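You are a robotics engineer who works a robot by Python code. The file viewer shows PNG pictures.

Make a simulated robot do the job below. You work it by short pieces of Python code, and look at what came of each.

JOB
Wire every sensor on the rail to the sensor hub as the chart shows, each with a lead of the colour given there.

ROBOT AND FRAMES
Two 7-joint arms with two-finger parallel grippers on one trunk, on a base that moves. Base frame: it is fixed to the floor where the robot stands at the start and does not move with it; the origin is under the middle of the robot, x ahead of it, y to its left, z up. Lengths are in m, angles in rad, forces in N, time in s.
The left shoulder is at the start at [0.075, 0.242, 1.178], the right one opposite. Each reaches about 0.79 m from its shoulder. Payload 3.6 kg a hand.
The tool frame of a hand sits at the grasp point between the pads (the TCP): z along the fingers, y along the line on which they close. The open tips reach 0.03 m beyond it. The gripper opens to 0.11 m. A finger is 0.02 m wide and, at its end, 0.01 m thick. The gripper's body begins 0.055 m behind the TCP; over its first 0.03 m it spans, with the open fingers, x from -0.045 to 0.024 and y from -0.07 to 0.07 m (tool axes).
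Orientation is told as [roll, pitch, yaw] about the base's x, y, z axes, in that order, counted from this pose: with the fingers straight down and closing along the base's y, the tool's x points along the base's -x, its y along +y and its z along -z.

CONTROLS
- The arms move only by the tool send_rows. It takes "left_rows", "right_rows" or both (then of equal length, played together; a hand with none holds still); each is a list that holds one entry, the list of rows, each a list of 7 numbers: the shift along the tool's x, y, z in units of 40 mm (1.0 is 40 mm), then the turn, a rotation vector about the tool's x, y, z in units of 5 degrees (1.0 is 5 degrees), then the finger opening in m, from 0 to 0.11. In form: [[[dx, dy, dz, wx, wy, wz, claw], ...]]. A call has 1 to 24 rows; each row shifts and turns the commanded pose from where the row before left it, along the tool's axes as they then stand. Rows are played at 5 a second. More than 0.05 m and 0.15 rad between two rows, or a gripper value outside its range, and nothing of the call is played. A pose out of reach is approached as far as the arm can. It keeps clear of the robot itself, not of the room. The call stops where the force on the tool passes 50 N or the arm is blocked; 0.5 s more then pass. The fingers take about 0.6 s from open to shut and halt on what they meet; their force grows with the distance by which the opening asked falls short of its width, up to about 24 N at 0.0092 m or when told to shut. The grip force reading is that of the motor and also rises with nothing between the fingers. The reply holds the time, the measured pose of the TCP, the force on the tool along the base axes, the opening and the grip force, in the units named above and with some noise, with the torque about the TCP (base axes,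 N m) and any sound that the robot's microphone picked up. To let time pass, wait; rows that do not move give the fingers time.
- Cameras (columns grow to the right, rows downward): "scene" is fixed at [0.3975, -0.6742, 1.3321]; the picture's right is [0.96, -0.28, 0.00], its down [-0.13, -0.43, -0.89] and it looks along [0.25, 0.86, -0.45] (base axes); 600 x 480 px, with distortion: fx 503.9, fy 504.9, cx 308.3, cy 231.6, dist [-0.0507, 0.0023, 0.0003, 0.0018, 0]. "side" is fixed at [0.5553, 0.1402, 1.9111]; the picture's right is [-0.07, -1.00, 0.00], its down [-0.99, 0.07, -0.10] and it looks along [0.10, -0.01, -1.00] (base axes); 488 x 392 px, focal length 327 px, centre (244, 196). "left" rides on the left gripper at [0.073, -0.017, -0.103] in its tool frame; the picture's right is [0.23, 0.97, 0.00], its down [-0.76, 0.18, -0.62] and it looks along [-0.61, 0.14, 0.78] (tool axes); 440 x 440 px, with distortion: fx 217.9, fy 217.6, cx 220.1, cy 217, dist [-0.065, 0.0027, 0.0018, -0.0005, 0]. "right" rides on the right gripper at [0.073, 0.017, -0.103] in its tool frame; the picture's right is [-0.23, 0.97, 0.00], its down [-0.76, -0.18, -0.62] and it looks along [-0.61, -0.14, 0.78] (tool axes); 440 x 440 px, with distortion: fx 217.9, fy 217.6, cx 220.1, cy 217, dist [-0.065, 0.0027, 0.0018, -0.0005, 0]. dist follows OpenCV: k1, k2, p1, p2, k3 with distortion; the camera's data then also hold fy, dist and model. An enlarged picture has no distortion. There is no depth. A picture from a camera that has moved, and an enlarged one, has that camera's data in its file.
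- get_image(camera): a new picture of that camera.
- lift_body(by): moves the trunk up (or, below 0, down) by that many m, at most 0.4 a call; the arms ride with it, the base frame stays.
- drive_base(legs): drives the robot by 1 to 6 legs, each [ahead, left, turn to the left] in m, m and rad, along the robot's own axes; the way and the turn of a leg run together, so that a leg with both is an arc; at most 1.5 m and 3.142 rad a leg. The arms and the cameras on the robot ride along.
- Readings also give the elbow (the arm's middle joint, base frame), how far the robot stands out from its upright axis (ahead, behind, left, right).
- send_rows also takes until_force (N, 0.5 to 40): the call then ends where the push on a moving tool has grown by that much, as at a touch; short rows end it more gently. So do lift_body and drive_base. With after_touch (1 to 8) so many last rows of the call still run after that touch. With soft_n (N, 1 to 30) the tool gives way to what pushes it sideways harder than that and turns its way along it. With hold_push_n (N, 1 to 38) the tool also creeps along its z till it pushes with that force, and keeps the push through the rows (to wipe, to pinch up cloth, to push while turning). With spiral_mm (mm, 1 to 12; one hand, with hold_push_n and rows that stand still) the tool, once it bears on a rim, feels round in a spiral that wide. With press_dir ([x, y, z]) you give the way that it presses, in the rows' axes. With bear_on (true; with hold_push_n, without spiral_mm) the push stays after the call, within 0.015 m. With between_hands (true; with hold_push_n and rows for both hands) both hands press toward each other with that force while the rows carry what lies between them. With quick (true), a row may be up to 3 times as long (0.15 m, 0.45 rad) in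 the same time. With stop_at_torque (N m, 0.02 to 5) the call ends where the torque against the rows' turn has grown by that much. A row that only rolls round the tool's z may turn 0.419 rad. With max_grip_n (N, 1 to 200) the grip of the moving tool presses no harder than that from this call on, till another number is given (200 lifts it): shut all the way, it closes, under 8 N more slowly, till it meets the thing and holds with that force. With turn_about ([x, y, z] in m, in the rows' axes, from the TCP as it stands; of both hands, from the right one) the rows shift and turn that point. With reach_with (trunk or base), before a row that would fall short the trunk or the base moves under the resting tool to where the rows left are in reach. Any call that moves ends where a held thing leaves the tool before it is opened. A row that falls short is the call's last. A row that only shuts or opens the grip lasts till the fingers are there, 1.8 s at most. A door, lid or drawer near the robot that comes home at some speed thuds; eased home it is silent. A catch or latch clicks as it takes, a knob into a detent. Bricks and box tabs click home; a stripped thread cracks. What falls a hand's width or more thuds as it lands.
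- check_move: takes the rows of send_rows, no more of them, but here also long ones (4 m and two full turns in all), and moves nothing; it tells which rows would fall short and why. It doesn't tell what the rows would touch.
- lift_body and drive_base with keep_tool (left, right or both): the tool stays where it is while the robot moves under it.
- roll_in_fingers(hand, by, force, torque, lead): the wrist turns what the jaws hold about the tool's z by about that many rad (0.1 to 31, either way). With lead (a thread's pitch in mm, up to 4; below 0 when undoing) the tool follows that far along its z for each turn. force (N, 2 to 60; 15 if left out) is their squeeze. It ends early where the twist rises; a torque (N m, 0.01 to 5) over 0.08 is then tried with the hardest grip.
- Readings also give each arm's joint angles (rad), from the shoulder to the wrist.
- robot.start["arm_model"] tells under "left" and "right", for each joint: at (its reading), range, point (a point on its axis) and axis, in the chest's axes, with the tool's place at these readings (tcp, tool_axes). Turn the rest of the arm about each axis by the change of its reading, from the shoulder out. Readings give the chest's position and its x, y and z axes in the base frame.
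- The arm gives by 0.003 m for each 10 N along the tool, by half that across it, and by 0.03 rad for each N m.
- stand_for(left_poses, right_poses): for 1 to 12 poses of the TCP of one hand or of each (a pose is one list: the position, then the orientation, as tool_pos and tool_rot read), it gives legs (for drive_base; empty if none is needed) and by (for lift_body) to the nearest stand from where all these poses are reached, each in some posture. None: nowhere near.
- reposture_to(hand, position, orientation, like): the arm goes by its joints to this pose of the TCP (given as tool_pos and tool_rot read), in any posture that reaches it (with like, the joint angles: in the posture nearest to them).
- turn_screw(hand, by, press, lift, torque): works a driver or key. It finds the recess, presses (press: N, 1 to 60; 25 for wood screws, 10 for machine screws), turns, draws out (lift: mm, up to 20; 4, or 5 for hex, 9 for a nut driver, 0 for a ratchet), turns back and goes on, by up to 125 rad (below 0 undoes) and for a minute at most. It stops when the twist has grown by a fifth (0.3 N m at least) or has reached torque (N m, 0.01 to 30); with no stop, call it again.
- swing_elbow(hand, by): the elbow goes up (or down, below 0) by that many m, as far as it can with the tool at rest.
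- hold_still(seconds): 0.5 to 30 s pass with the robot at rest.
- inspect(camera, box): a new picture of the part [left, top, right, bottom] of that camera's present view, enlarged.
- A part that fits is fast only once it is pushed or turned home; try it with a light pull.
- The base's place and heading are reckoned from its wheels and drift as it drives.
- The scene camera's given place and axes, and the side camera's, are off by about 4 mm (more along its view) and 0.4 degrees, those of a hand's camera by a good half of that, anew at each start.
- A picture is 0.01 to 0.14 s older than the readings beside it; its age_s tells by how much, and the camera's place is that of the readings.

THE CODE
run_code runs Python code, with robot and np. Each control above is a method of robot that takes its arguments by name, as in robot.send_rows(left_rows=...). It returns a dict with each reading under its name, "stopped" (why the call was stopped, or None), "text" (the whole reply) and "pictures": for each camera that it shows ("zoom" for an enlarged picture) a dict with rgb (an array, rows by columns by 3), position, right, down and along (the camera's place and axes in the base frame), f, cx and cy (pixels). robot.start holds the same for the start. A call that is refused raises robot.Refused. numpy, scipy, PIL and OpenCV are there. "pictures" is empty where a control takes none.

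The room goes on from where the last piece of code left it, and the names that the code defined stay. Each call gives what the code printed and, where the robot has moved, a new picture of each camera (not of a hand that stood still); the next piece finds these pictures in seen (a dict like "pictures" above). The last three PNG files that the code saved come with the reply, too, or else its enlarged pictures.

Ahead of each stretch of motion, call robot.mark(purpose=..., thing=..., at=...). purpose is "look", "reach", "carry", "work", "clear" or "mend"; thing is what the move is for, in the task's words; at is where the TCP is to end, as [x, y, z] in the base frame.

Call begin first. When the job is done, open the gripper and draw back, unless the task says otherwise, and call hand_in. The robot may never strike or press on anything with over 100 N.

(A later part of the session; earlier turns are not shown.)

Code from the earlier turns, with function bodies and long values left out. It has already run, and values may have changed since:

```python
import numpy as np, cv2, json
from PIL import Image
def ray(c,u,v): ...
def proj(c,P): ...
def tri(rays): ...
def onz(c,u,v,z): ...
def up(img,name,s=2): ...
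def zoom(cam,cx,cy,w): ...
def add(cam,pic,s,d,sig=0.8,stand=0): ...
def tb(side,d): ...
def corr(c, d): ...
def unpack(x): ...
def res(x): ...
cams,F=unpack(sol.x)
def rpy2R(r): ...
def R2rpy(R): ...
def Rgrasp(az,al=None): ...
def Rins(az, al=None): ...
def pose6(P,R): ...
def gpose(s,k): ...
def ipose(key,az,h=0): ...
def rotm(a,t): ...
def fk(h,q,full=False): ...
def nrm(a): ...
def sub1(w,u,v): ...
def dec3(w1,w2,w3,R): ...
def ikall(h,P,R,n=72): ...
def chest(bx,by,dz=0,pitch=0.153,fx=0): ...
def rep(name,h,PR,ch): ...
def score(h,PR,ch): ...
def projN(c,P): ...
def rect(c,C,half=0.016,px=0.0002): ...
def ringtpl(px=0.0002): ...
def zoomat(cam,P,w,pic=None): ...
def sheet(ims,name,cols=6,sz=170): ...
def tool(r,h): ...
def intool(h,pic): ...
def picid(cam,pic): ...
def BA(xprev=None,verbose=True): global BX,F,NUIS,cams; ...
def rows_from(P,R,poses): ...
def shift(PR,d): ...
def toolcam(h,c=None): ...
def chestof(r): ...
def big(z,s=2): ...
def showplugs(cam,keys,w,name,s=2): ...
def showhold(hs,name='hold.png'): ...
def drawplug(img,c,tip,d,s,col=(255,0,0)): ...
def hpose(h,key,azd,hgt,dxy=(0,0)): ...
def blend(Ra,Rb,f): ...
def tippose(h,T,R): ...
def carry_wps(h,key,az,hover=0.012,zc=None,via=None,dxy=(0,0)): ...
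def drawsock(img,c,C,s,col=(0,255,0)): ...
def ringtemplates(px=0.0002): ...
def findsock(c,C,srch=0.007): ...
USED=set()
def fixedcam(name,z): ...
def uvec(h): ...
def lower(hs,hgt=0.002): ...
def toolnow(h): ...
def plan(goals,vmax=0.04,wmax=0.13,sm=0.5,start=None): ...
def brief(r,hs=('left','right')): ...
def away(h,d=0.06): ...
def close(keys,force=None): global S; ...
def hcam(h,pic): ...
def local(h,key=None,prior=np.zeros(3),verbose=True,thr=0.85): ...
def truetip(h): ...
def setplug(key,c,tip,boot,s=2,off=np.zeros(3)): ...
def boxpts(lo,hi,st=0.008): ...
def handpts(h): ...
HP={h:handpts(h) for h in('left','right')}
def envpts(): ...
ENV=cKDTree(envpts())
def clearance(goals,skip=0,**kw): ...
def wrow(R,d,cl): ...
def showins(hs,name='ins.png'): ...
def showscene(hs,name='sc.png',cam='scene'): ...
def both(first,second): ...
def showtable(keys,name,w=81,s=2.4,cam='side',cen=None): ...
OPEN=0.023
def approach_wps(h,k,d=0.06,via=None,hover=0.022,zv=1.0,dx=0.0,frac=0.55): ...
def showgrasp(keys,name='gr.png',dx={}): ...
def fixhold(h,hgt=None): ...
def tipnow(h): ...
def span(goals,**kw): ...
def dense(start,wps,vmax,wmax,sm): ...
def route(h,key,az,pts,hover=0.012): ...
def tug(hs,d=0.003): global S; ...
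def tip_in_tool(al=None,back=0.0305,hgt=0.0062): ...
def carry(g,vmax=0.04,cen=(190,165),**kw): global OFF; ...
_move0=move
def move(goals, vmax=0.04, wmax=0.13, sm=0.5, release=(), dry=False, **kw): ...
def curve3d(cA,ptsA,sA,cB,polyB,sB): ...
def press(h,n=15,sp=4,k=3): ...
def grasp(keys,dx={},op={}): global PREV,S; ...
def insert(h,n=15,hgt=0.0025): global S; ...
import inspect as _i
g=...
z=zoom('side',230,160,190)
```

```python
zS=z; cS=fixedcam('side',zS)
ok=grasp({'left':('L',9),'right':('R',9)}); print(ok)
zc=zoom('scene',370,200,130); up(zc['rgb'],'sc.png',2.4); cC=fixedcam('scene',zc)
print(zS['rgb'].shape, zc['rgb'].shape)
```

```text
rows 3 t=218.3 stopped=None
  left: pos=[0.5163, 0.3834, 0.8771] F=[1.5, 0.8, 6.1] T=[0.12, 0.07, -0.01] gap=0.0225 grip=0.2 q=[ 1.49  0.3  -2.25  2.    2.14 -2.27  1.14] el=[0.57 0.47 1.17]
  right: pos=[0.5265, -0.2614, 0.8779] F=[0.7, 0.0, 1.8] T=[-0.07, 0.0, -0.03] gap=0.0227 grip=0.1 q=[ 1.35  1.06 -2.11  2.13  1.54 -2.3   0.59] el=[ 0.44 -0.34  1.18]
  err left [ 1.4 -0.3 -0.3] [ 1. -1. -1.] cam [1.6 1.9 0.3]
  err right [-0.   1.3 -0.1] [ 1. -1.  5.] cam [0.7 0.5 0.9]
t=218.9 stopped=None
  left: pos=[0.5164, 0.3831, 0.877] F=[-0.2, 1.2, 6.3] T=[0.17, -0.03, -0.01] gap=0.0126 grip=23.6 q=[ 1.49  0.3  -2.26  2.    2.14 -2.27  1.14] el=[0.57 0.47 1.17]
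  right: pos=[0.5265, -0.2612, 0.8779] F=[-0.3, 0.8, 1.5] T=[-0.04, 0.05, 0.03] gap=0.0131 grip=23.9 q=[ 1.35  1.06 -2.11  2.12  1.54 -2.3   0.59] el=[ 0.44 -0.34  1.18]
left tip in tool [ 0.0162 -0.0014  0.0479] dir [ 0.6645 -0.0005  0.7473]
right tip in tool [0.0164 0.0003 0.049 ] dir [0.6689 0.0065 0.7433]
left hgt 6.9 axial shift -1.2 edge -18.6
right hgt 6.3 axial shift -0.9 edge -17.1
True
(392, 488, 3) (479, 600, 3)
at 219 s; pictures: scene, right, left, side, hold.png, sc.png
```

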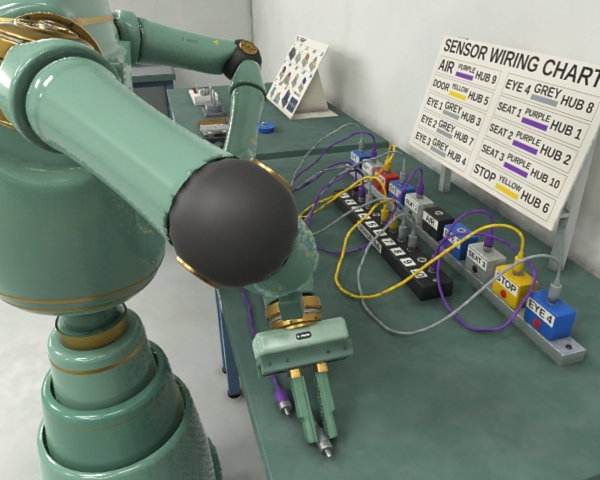

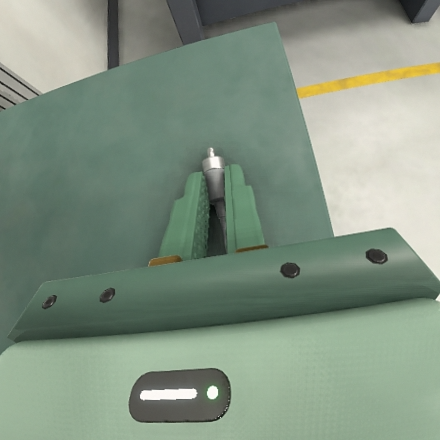

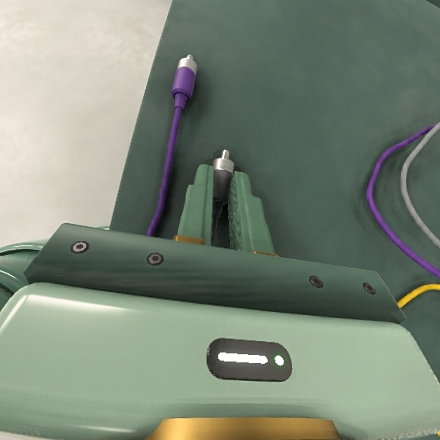

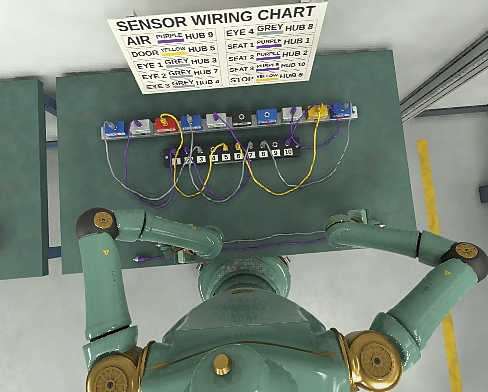

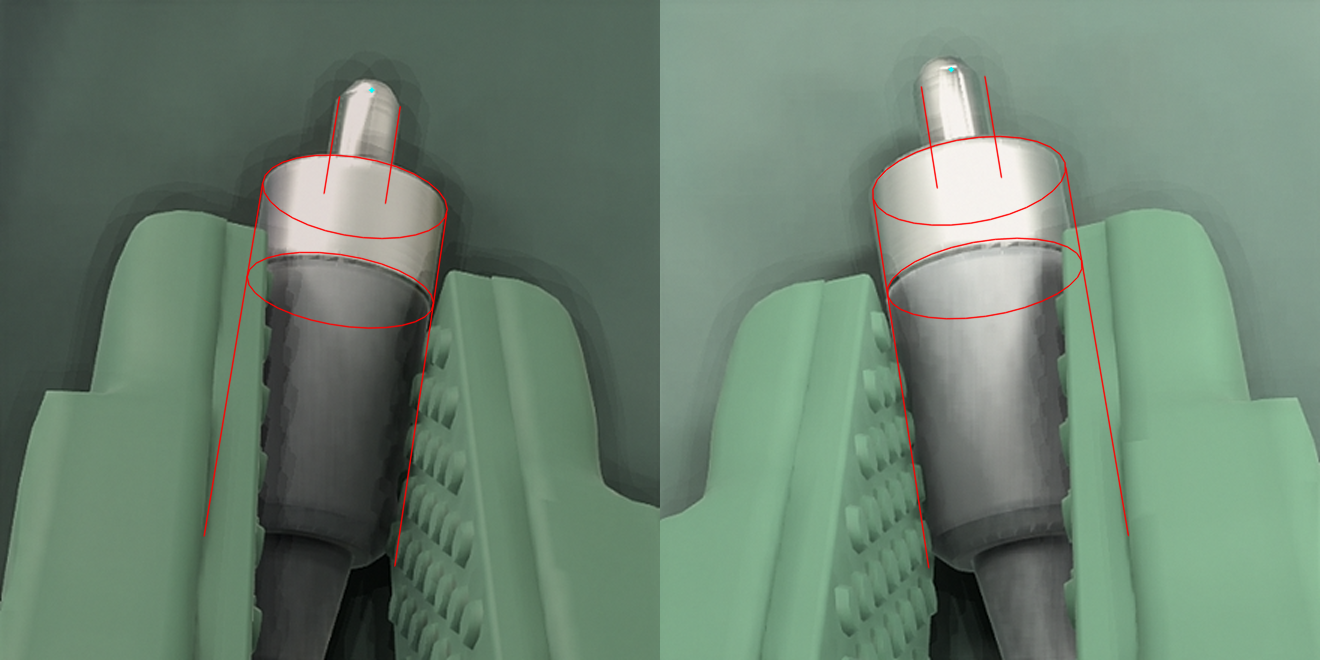

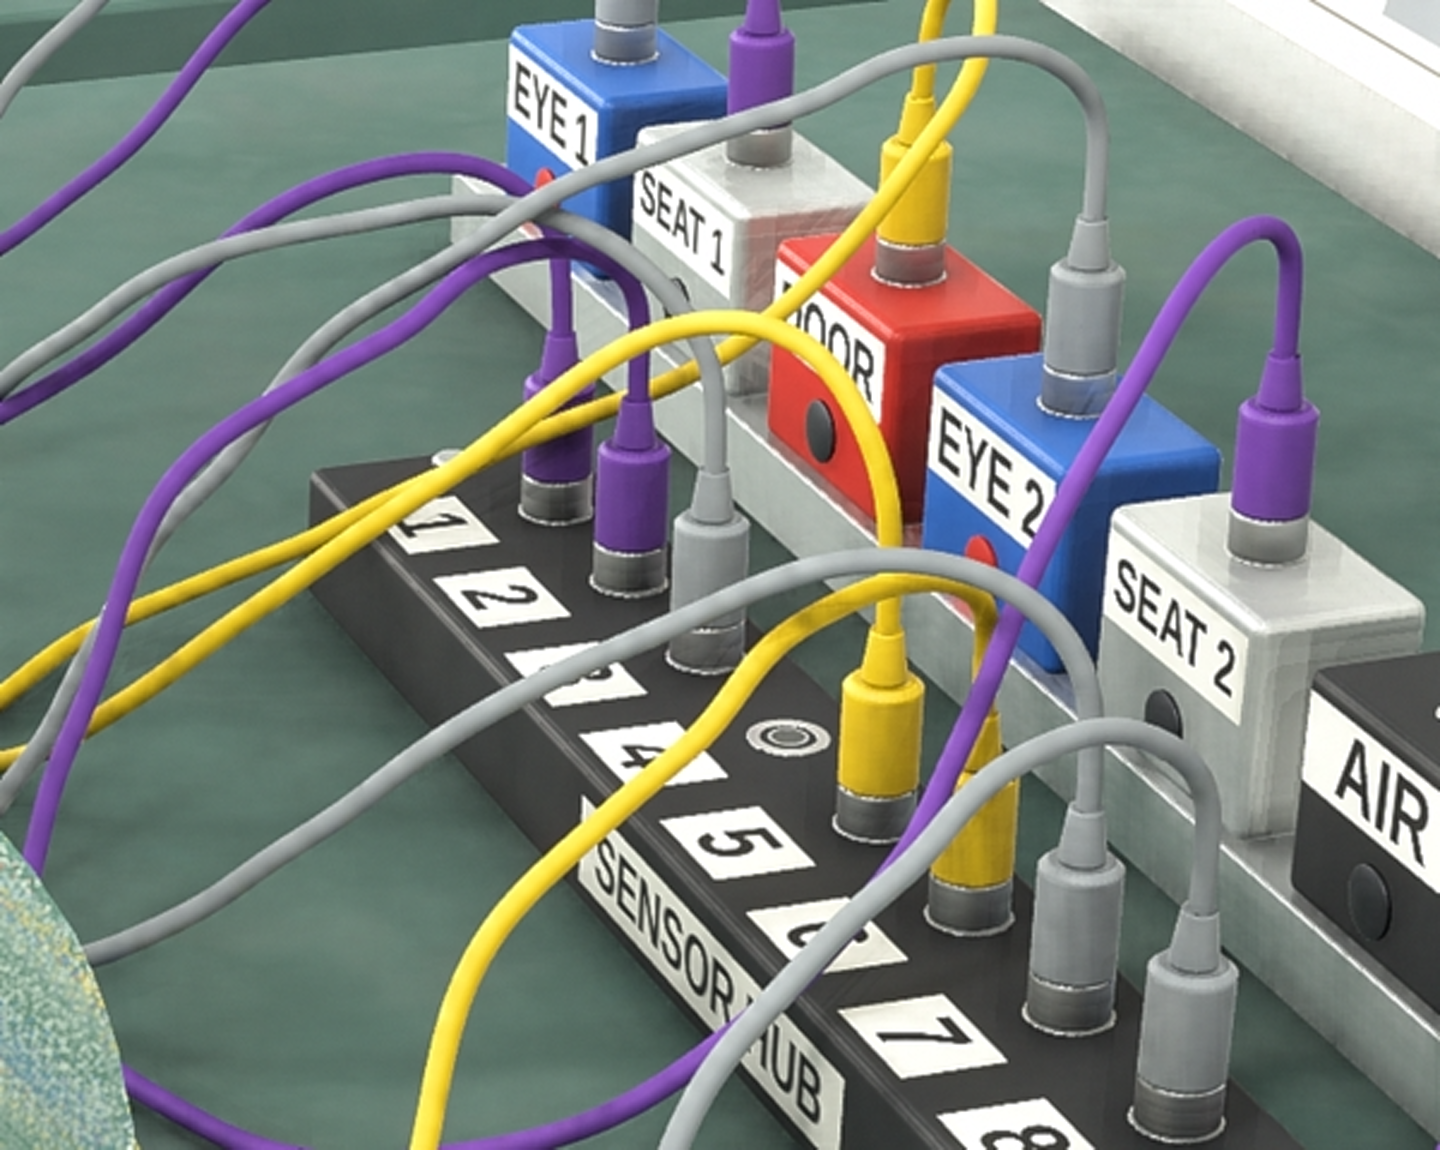

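```python
print('yellow H5')
curve3d(cS,[(680,463),(660,468),(630,485),(605,515),(590,550),(583,600),(580,660),(560,720),(540,775)],3,cC,[(888,620),(888,500),(860,400),(800,340),(730,320),(660,335),(590,375),(500,440),(400,505),(300,580),(200,650),(90,725),(0,760)],2.4)
print('grey H3')
curve3d(cS,[(480,484),(460,492),(435,530),(400,590),(370,650)],3,cC,[(712,470),(712,380),(680,300),(620,250),(540,215),(460,205),(360,220),(260,240),(160,280),(60,345),(0,390)],2.4)
print('purple H2')
curve3d(cS,[(395,500),(410,540),(440,590),(470,650),(500,740)],3,cC,[(638,400),(636,310),(610,260),(560,245),(490,260),(400,330),(300,385),(200,450),(150,520),(110,640),(70,750),(35,870)],2.4)
print('grey S4')
curve3d(cS,[(425,310),(440,400),(438,480),(425,590),(425,690)],3,cC,[(1095,220),(1095,130),(1060,70),(990,45),(900,60),(800,105),(700,140),(580,180),(480,240),(380,295),(300,350),(240,440),(170,520)],2.4)
print('grey H7')
curve3d(cS,[(880,460),(865,510),(850,570),(835,630),(828,700),(810,780)],3,cC,[(1088,800),(1088,700),(1050,620),(980,570),(890,555),(790,575),(680,620),(560,675),(440,740),(320,820),(200,905),(90,955)],2.4)
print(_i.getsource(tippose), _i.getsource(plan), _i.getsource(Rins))
for h in ('left','right'): print(h,tipnow(h))
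```

```text
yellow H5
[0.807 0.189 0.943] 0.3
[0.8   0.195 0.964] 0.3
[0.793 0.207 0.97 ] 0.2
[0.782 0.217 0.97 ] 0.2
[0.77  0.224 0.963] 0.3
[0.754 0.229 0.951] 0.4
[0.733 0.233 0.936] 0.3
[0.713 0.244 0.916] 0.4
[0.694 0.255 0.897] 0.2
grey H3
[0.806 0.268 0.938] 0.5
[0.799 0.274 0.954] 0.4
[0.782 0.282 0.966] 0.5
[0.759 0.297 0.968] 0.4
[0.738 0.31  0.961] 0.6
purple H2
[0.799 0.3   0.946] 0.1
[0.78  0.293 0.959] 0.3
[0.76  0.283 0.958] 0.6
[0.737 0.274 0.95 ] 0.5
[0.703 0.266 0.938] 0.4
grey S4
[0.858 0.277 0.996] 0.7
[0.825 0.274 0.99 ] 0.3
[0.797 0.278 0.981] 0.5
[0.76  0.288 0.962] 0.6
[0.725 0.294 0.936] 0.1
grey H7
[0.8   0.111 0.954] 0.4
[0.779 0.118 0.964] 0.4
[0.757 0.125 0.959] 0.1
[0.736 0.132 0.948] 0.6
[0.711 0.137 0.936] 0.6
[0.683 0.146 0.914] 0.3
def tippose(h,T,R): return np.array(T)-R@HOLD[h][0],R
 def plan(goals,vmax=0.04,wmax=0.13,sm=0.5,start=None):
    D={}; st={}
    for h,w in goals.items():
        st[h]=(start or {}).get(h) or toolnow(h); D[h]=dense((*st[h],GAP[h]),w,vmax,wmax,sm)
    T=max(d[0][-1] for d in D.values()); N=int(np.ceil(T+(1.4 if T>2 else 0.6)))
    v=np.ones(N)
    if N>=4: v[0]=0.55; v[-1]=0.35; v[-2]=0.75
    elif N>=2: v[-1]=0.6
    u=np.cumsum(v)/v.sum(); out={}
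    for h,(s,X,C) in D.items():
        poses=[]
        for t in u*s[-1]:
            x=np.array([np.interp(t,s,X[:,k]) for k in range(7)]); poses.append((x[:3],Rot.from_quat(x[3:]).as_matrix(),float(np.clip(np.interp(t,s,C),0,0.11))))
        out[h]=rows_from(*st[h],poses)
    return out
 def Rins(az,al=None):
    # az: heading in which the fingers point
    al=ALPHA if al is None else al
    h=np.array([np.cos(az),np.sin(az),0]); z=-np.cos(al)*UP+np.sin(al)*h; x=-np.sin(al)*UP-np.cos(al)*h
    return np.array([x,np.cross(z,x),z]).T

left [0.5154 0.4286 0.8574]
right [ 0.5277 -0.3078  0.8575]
at 219 s; pictures: none, as the robot has not moved
```

```python
KEY={'left':('H',4),'right':('S',7)}; AZ={'left':-24,'right':8}
TL,TR=tipnow('left'),tipnow('right')
def g9():
    return {'left':route('left',KEY['left'],AZ['left'],[(TL+[0.004,-0.012,0.035],0.03),((0.57,0.385,0.905),0.3),((0.62,0.335,0.922),0.7),((0.67,0.295,0.962),1),((0.73,0.262,0.987),1),((0.785,0.243,0.985),1),((0.803,0.235,0.955),1,0.6),((0.805,0.232,0.918),1,0.9)]),
       'right':route('right',KEY['right'],AZ['right'],[(TR+[0.004,0.015,0.035],0.03),((0.58,-0.22,0.905),0.3),((0.62,-0.11,0.922),0.7),((0.66,0.0,0.96),1),((0.73,0.07,0.987),1),((0.83,0.07,0.987),1),((0.89,0.051,0.96),1)])}
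g=g9()
clearance(g,vmax=0.04); span(g,vmax=0.04); move(g,dry=True)
```

```text
hands [227, 221, 226, 234, 244, 255, 268, 281, 295, 299, 289, 278, 264, 242, 221, 200, 179, 152, 116, 83, 68, 60, 61, 77, 85, 87]
left env [169, 169, 165, 162, 161, 162, 164, 158, 153, 148, 144, 140, 137, 134, 133, 133, 134, 133, 128, 125, 123, 116, 94, 64, 39, 28]
left plugs [203, 196, 187, 179, 173, 169, 169, 171, 173, 176, 169, 163, 157, 152, 147, 142, 139, 133, 123, 111, 96, 79, 55, 25, 10, 8]
left table [16, 35, 42, 46, 51, 56, 60, 65, 69, 74, 78, 82, 86, 93, 101, 109, 118, 127, 138, 148, 152, 146, 125, 94, 69, 58]
right env [202, 205, 202, 198, 196, 195, 196, 188, 177, 168, 159, 152, 145, 141, 140, 142, 143, 137, 131, 127, 125, 113, 87, 63, 42, 30]
right plugs [245, 240, 235, 232, 228, 225, 222, 220, 220, 213, 202, 191, 180, 170, 162, 156, 152, 140, 127, 111, 92, 84, 79, 67, 52, 46]
right table [18, 37, 43, 47, 52, 57, 62, 66, 71, 76, 80, 85, 91, 99, 108, 117, 126, 136, 146, 153, 155, 154, 146, 129, 108, 96]
span0 0.639 [0.625, 0.602, 0.58, 0.559, 0.538, 0.518, 0.499, 0.481, 0.463, 0.446, 0.428, 0.411, 0.391, 0.369, 0.346, 0.324, 0.302, 0.273, 0.236, 0.202, 0.187, 0.178, 0.182, 0.196, 0.203, 0.204]
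26 every row is in reach
at 219 s; pictures: scene, side
```

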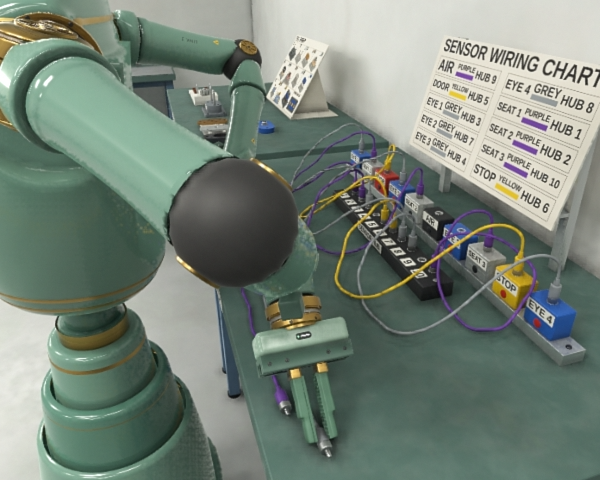

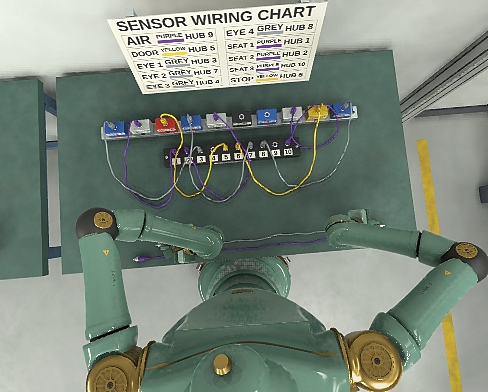

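```python
def plugclear(h,key,az,hgt=-0.0095):
    P,R=hpose(h,key,az,hgt); pts=HP[h]@R.T+P; out={}
    for k in USED:
        d=pts-F[k]; m=(d[:,2]>0)&(d[:,2]<0.032)
        if m.any():
            r=np.hypot(d[m,0],d[m,1]).min()-0.0065
            if r<0.03: out[k]=round(r*1000,1)
    return out,round(ENV.query(pts)[0].min()*1000,1)
print(plugclear('left',KEY['left'],AZ['left']),plugclear('right',KEY['right'],AZ['right']))
pc=plugclear('left',KEY['left'],AZ['left'])[0]
if min(pc.values())>4:
    carry(g9(),0.04,(230,160))
```

```text
({('H', 5): np.float64(12.6), ('H', 3): np.float64(4.4)}, np.float64(7.5)) ({}, np.float64(9.2))
rows 26 t=225.1 stopped=None
  left: pos=[0.7902, 0.2348, 0.9381] F=[0.0, 0.1, -0.2] T=[0.02, 0.03, 0.03] gap=0.0125 grip=24.0 q=[ 1.24  0.54 -1.51  1.68  0.91 -1.11  1.25] el=[0.54 0.54 1.13]
  right: pos=[0.8824, 0.0424, 0.9705] F=[0.5, -0.4, -0.2] T=[0.03, -0.02, -0.03] gap=0.0131 grip=23.7 q=[ 1.37  0.43 -1.51  1.35  1.02 -1.15  1.33] el=[ 0.56 -0.18  1.15]
  err left [1.3 1.  0.9] [-8.  3. -5.] cam [0.9 1.  1.2]
  err right [ 4.4 -2.1 -3.8] [-0.  1. -6.] cam [ 2.3 -1.1 -2.7]
left [(('H', 4), 0.97), (('H', 9), 0.9)] 
   off [-0.7  0.6 -1.2 -1.1  0.   0.3] +- [0.5 0.2 0.3] res 0.1 true tip-socket [ 0.4  1.2 11.8]
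right [(('S', 6), 0.97), (('S', 7), 0.97)] 
   off [-1.  -0.7 -0.2  0.   0.1  0.6] +- [0.3 0.1 0.2] res 0.2 true tip-socket [ 3.  -2.7  8.2]
at 225 s; pictures: scene, right, left, side, ins.png, sc.png, sd.png
```

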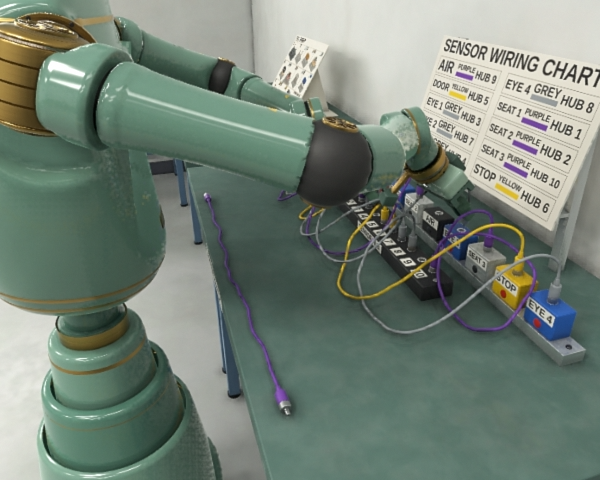

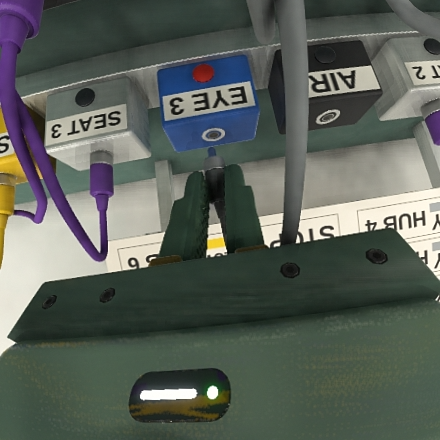

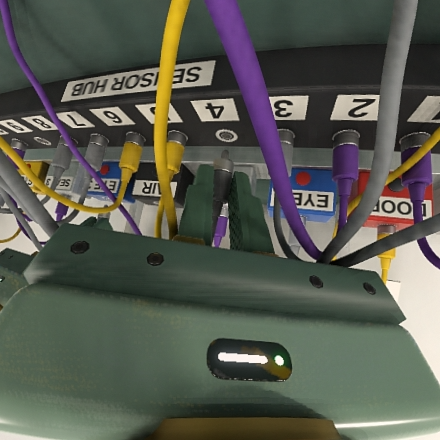

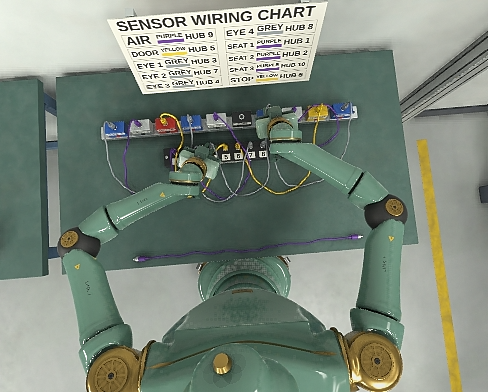

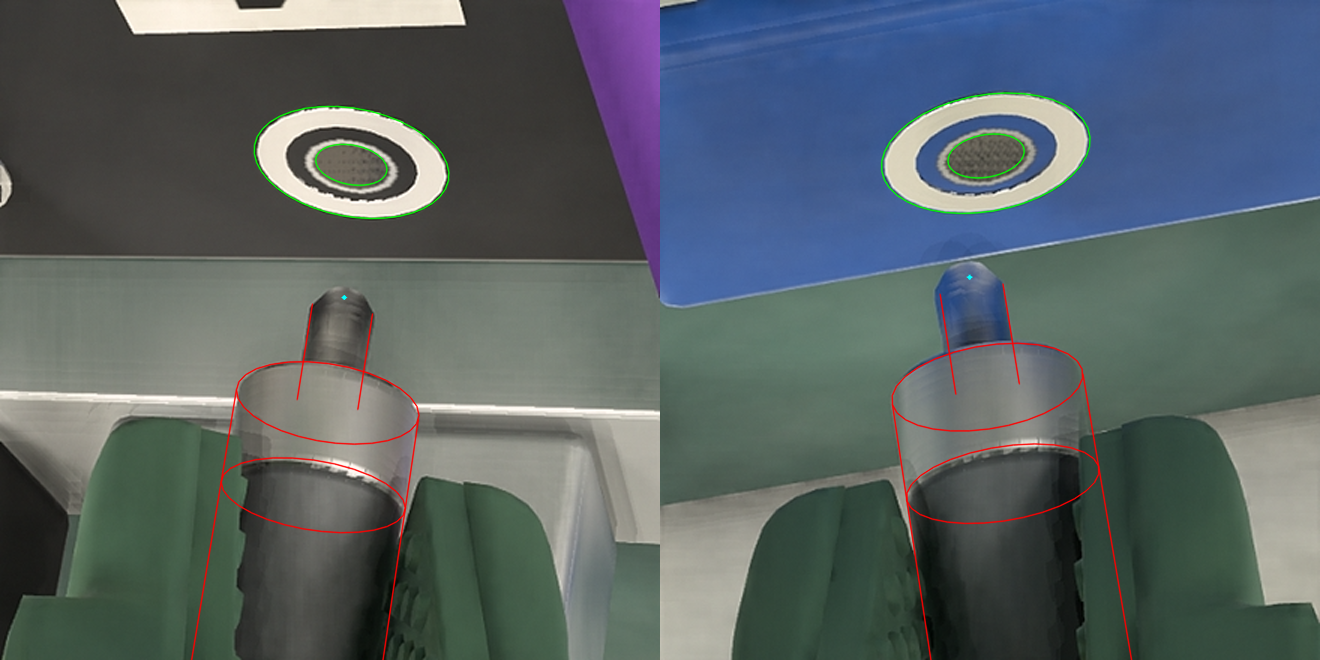

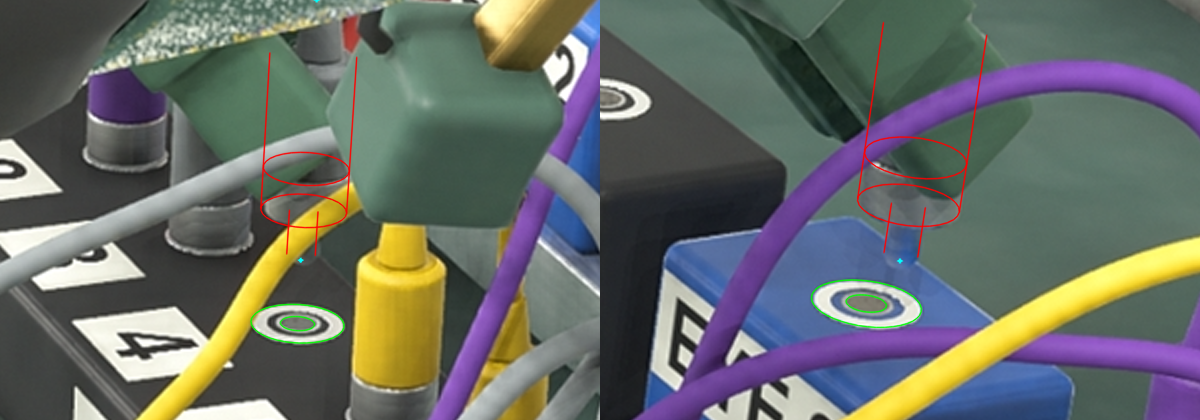

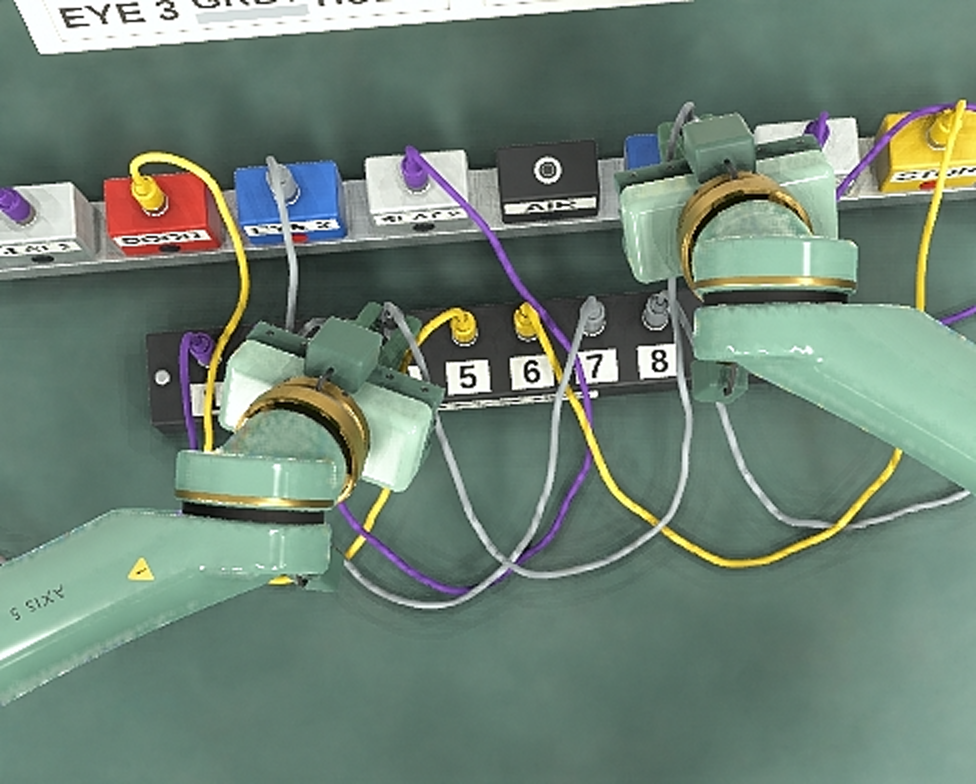

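```python
ok=both('left','right'); print(ok)
z1=zoom('left',224,155,74); z2=zoom('right',214,155,74)
Image.fromarray(np.hstack([z1['rgb'],z2['rgb']])).resize((1320,660)).save('b.png')
showtable([('R',10)],'R.png'); showtable([('L',10)],'L.png')
```

```text
rows 2 t=226.0 stopped=None
  left: pos=[0.7905, 0.2348, 0.9287] F=[0.2, -0.2, 0.4] T=[0.04, 0.0, 0.01] gap=0.0125 grip=24.2 q=[ 1.22  0.53 -1.51  1.67  0.88 -1.11  1.26] el=[0.54 0.54 1.12]
  err left [ 1.   1.6 -0.2] [1. 0. 4.] cam [0.2 1.5 0.2]
left [(('H', 4), 0.91), (('H', 9), 0.89)] 
   off [-0.8 -0.3 -0.7 -1.1 -0.   0.2] +- [0.5 0.2 0.3] res 0.1 true tip-socket [0.7 0.8 2.9]
t=229.5 stopped=stopped in row 3 (left hand): it sank and bears again, or is held from two sides; the commanded pose is now the measured one
  left: pos=[0.7889, 0.2328, 0.9169] F=[-0.2, -0.4, 0.3] T=[-0.02, 0.03, -0.05] gap=0.0125 grip=23.7 q=[ 1.18  0.53 -1.5   1.66  0.79 -1.05  1.26] el=[0.53 0.54 1.1 ]
  the left tool went since the first touch: [-0.0011, 0.0006, -0.0075]
  heard: snap
   left tip-socket [ 0.6 -1.7 -8.2]
right [(('S', 6), 0.97), (('S', 7), 0.97)] 
   off [-1.2  0.2 -0.1  0.2  0.   0.1] +- [0.3 0.1 0.2] res 0.1 true tip-socket [ 2.6 -3.1  9.4]
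rows 2 t=230.4 stopped=None
  right: pos=[0.8817, 0.0431, 0.9636] F=[0.1, -0.3, 0.9] T=[-0.01, -0.02, 0.02] gap=0.013 grip=23.9 q=[ 1.35  0.42 -1.51  1.33  1.   -1.14  1.33] el=[ 0.56 -0.18  1.15]
  err right [ 2.5 -1.2 -1.3] [-2.  1. -5.] cam [ 3.   0.1 -0.5]
right [(('S', 6), 0.96), (('S', 7), 0.89)] 
   off [-0.5  0.3 -1.2  0.1 -0.  -0.9] +- [0.3 0.1 0.2] res 0.2 true tip-socket [ 3.3 -1.1  0.3]
right [(('S', 6), 0.95), (('S', 7), 0.9)] 
   off [-0.6  0.2 -1.   0.1  0.   0.1] +- [0.3 0.1 0.2] res 0.0 true tip-socket [ 0.5 -0.2  0.9]
t=234.4 stopped=stopped in row 3 (right hand): it sank and bears again, or is held from two sides; the commanded pose is now the measured one
  right: pos=[0.8777, 0.043, 0.953] F=[-2.3, -0.9, 1.2] T=[-0.02, 0.05, 0.0] gap=0.013 grip=24.0 q=[ 1.32  0.43 -1.5   1.35  0.92 -1.11  1.36] el=[ 0.56 -0.19  1.14]
  the right tool went since the first touch: [-0.0011, -0.0004, -0.0072]
  heard: snap
   right tip-socket [ 0.2 -0.9 -9.5]
t=235.0 stopped=None
  left: pos=[0.789, 0.2327, 0.917] F=[-1.9, -0.2, -2.7] T=[0.03, 0.12, 0.01] gap=0.0125 grip=23.7 q=[ 1.18  0.53 -1.5   1.66  0.8  -1.06  1.26] el=[0.53 0.54 1.11]
  right: pos=[0.878, 0.043, 0.9532] F=[-2.1, 0.0, -6.0] T=[-0.01, 0.18, 0.02] gap=0.013 grip=24.3 q=[ 1.32  0.43 -1.5   1.35  0.93 -1.12  1.36] el=[ 0.56 -0.19  1.14]
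  rose left [ 0.2 -0.1  0.1]
  rose right [0.3 0.  0.2]
True
at 235 s; pictures: scene, right, left, side, b.png, R.png, L.png
```

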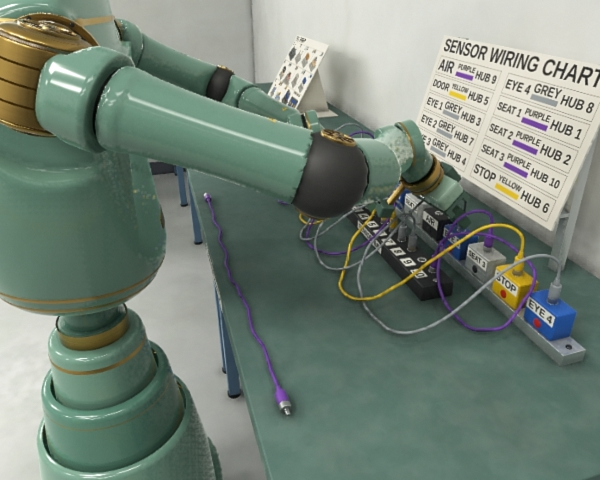

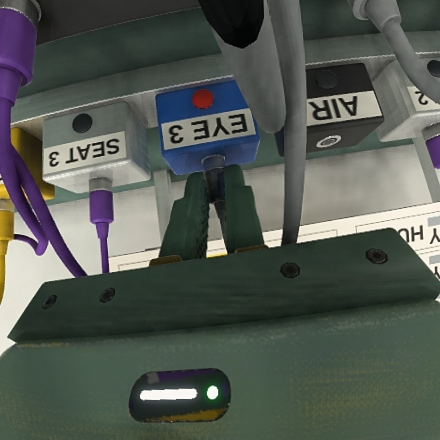

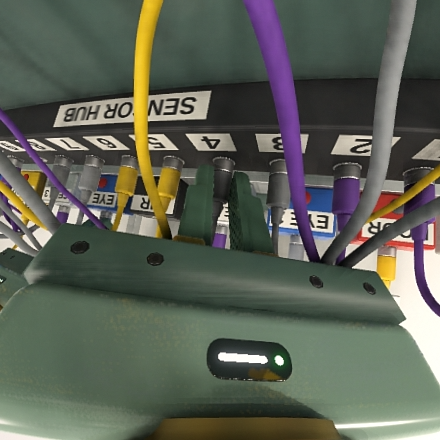

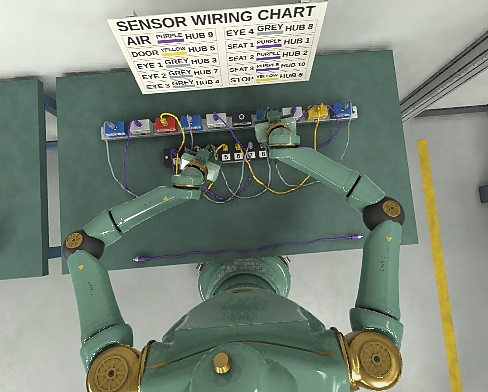

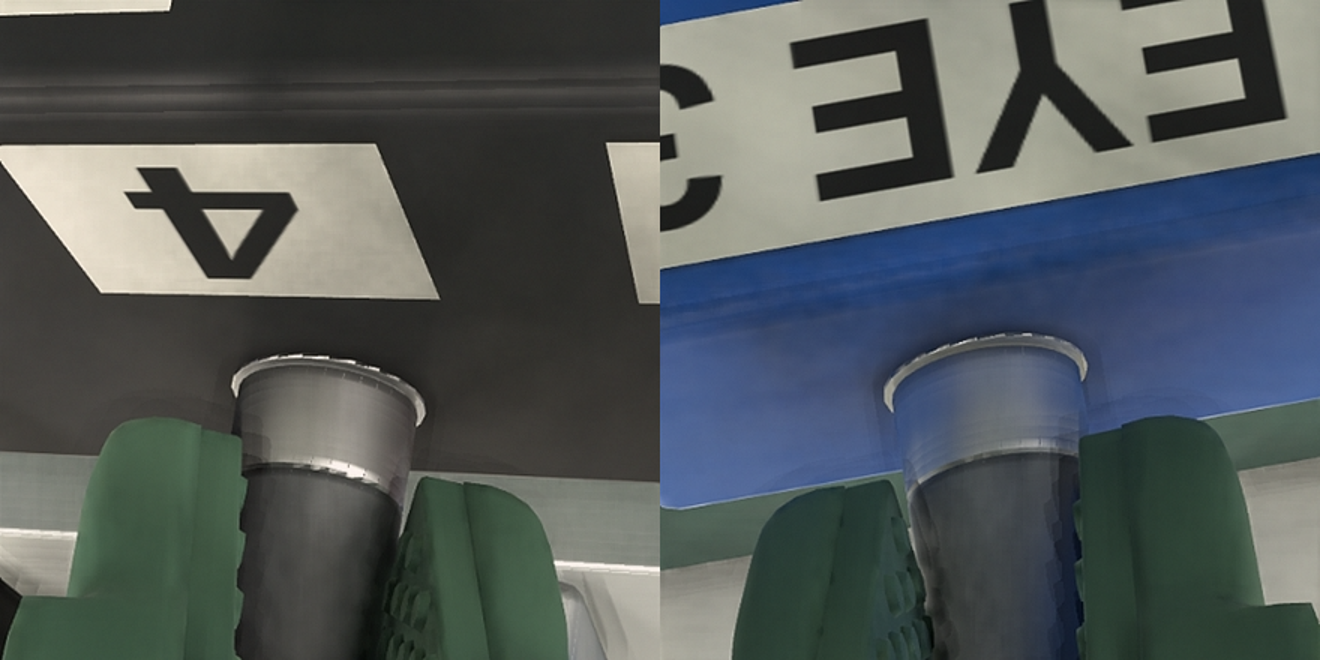

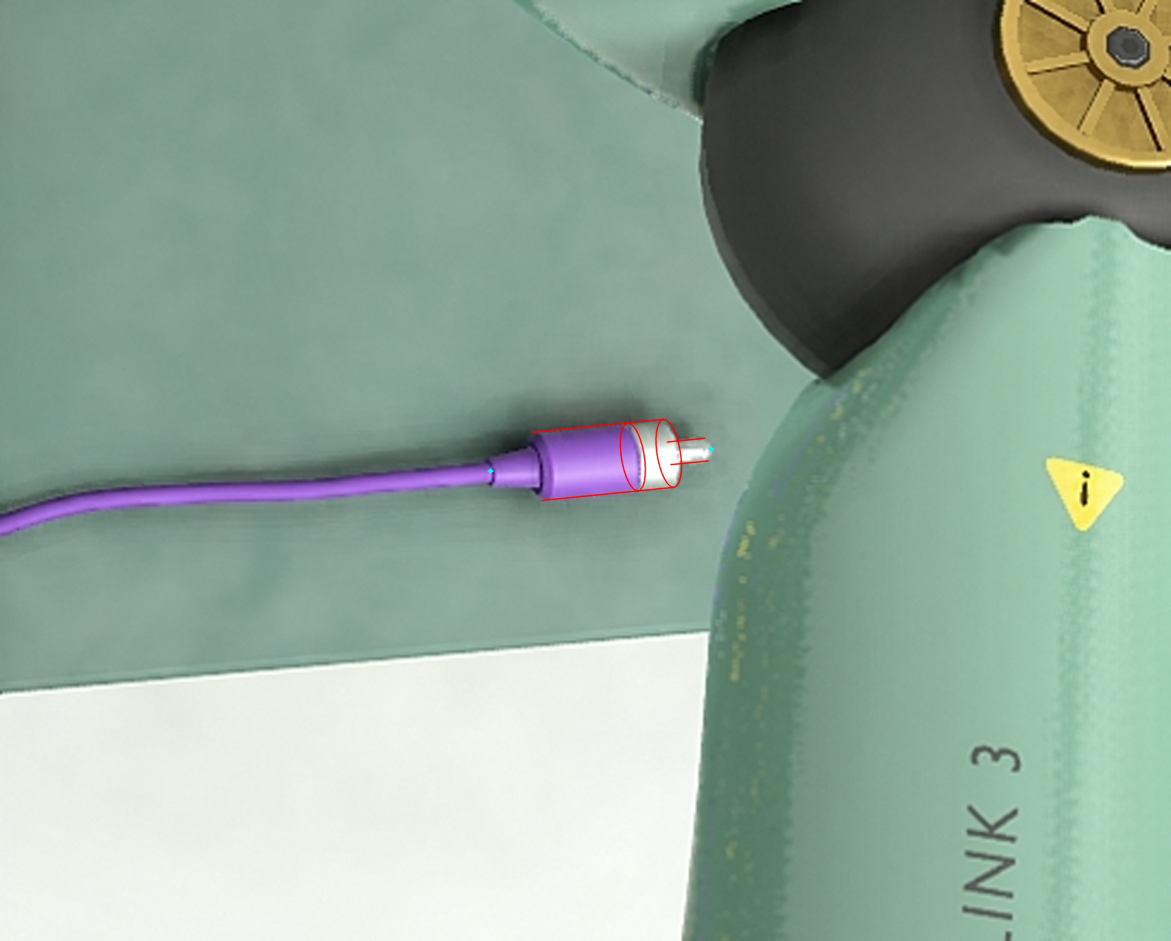

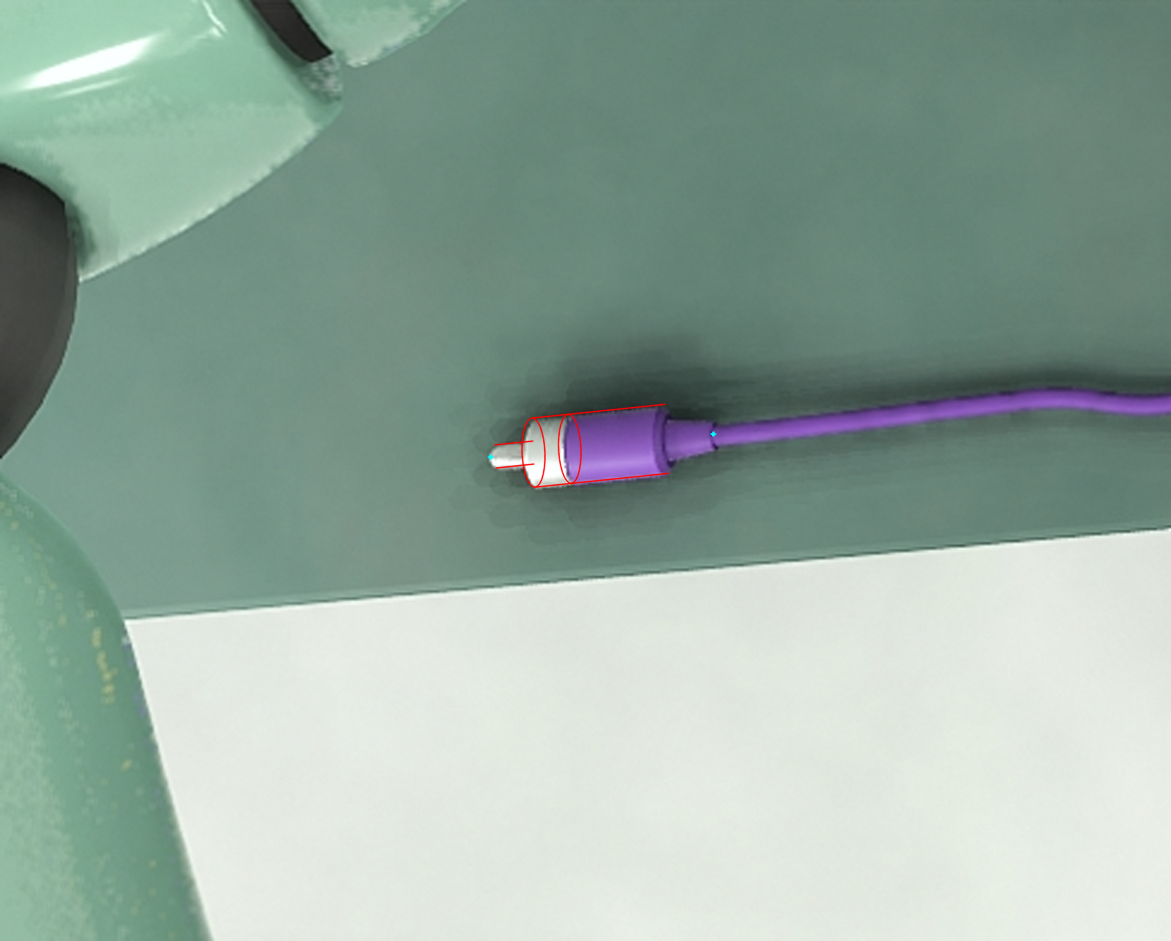

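```python
src=_i.getsource(_move0).replace('def move(','def _move0(').replace('for h in release: GAP[h]=0.022','for h in release: GAP[h]=RELGAP.get(h,0.022)')
RELGAP={'left':0.019}
exec(src,globals())
def g10():
    return {'left':approach_wps('left',('L',10),d=0.10,via=(0.61,0.37),zv=1.02,frac=0.45),
   'right':approach_wps('right',('R',10),d=0.08,via=(0.65,-0.07),zv=1.02,frac=0.45)}
g=g10()
clearance(g,vmax=0.04)
move(g,release=('left','right'),dry=True)
g2={'left':g['left']+[(*gpose('L',10),OPEN)],'right':g['right']+[(*gpose('R',10),OPEN)]}
move(g2,release=('left','right'),dry=True)
```

```text
hands [93, 104, 119, 143, 168, 189, 212, 234, 256, 275, 284, 272, 260, 249, 238, 228, 220, 215, 217, 227, 233]
left env [23, 50, 74, 89, 101, 114, 126, 139, 152, 165, 175, 183, 192, 204, 209, 209, 212, 217, 219, 215, 213]
left plugs [3, 26, 58, 79, 93, 108, 125, 140, 157, 174, 189, 203, 213, 214, 217, 222, 230, 240, 248, 248, 247]
left table [53, 80, 103, 113, 116, 119, 122, 126, 130, 133, 129, 120, 111, 102, 94, 86, 79, 71, 57, 35, 23]
right env [24, 57, 83, 101, 101, 103, 112, 123, 134, 146, 155, 164, 176, 191, 199, 199, 201, 208, 212, 209, 207]
right plugs [2, 37, 62, 66, 72, 85, 99, 118, 140, 161, 178, 194, 211, 212, 215, 221, 231, 242, 250, 249, 247]
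right table [90, 117, 131, 132, 131, 131, 131, 132, 134, 133, 126, 117, 108, 100, 92, 85, 78, 71, 58, 35, 23]
22 every row is in reach
22 every row is in reach
at 235 s; pictures: scene, side
```

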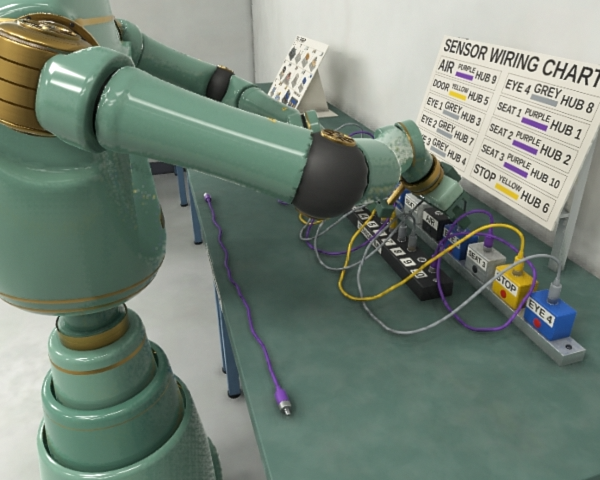

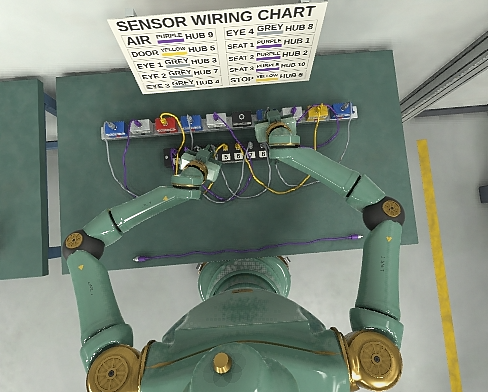

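```python
g={'left':approach_wps('left',('L',10),d=0.115,via=(0.61,0.37),zv=1.02,frac=0.45),
   'right':approach_wps('right',('R',10),d=0.09,via=(0.65,-0.07),zv=1.02,frac=0.45)}
robot.mark(purpose='clear',thing='seated plugs of hub 4 and EYE 3, on to the purple lead for AIR',at=g['left'][-1][0].tolist())
move(g,release=('left','right'))
RELGAP={}
LEAD='purple lead for AIR'
cs=showgrasp({'left':('L',10),'right':('R',10)})
zS=zoom('side',262,155,130); up(zS['rgb'],'sd.png',3); cS=fixedcam('side',zS)
zc=zoom('scene',410,230,160); up(zc['rgb'],'sc.png',2.4); cC=fixedcam('scene',zc)
```

```text
rows 22 t=241.4 stopped=None
  left: pos=[0.4756, 0.4559, 0.8982] F=[0.0, 0.2, 0.1] T=[-0.02, 0.01, -0.02] gap=0.0228 grip=0.0 q=[ 1.51  0.56 -2.31  2.26  2.07 -2.38  1.27] el=[0.54 0.55 1.18]
  right: pos=[0.4992, -0.187, 0.9004] F=[0.5, -1.2, -1.4] T=[0.03, -0.02, -0.04] gap=0.0225 grip=0.1 q=[ 1.48  0.81 -2.26  2.28  1.9  -2.46  1.05] el=[ 0.5  -0.29  1.18]
  err left [-0.1  1.4 -1.8] [ 4. -8.  0.] cam [-1.3  0.3 -0.4]
  err right [1.7 0.9 0.4] [ 2. -5. -0.] cam [-0.8  2.2  1.3]
at 241 s; pictures: scene, right, left, side, gr.png, sd.png, sc.png
```

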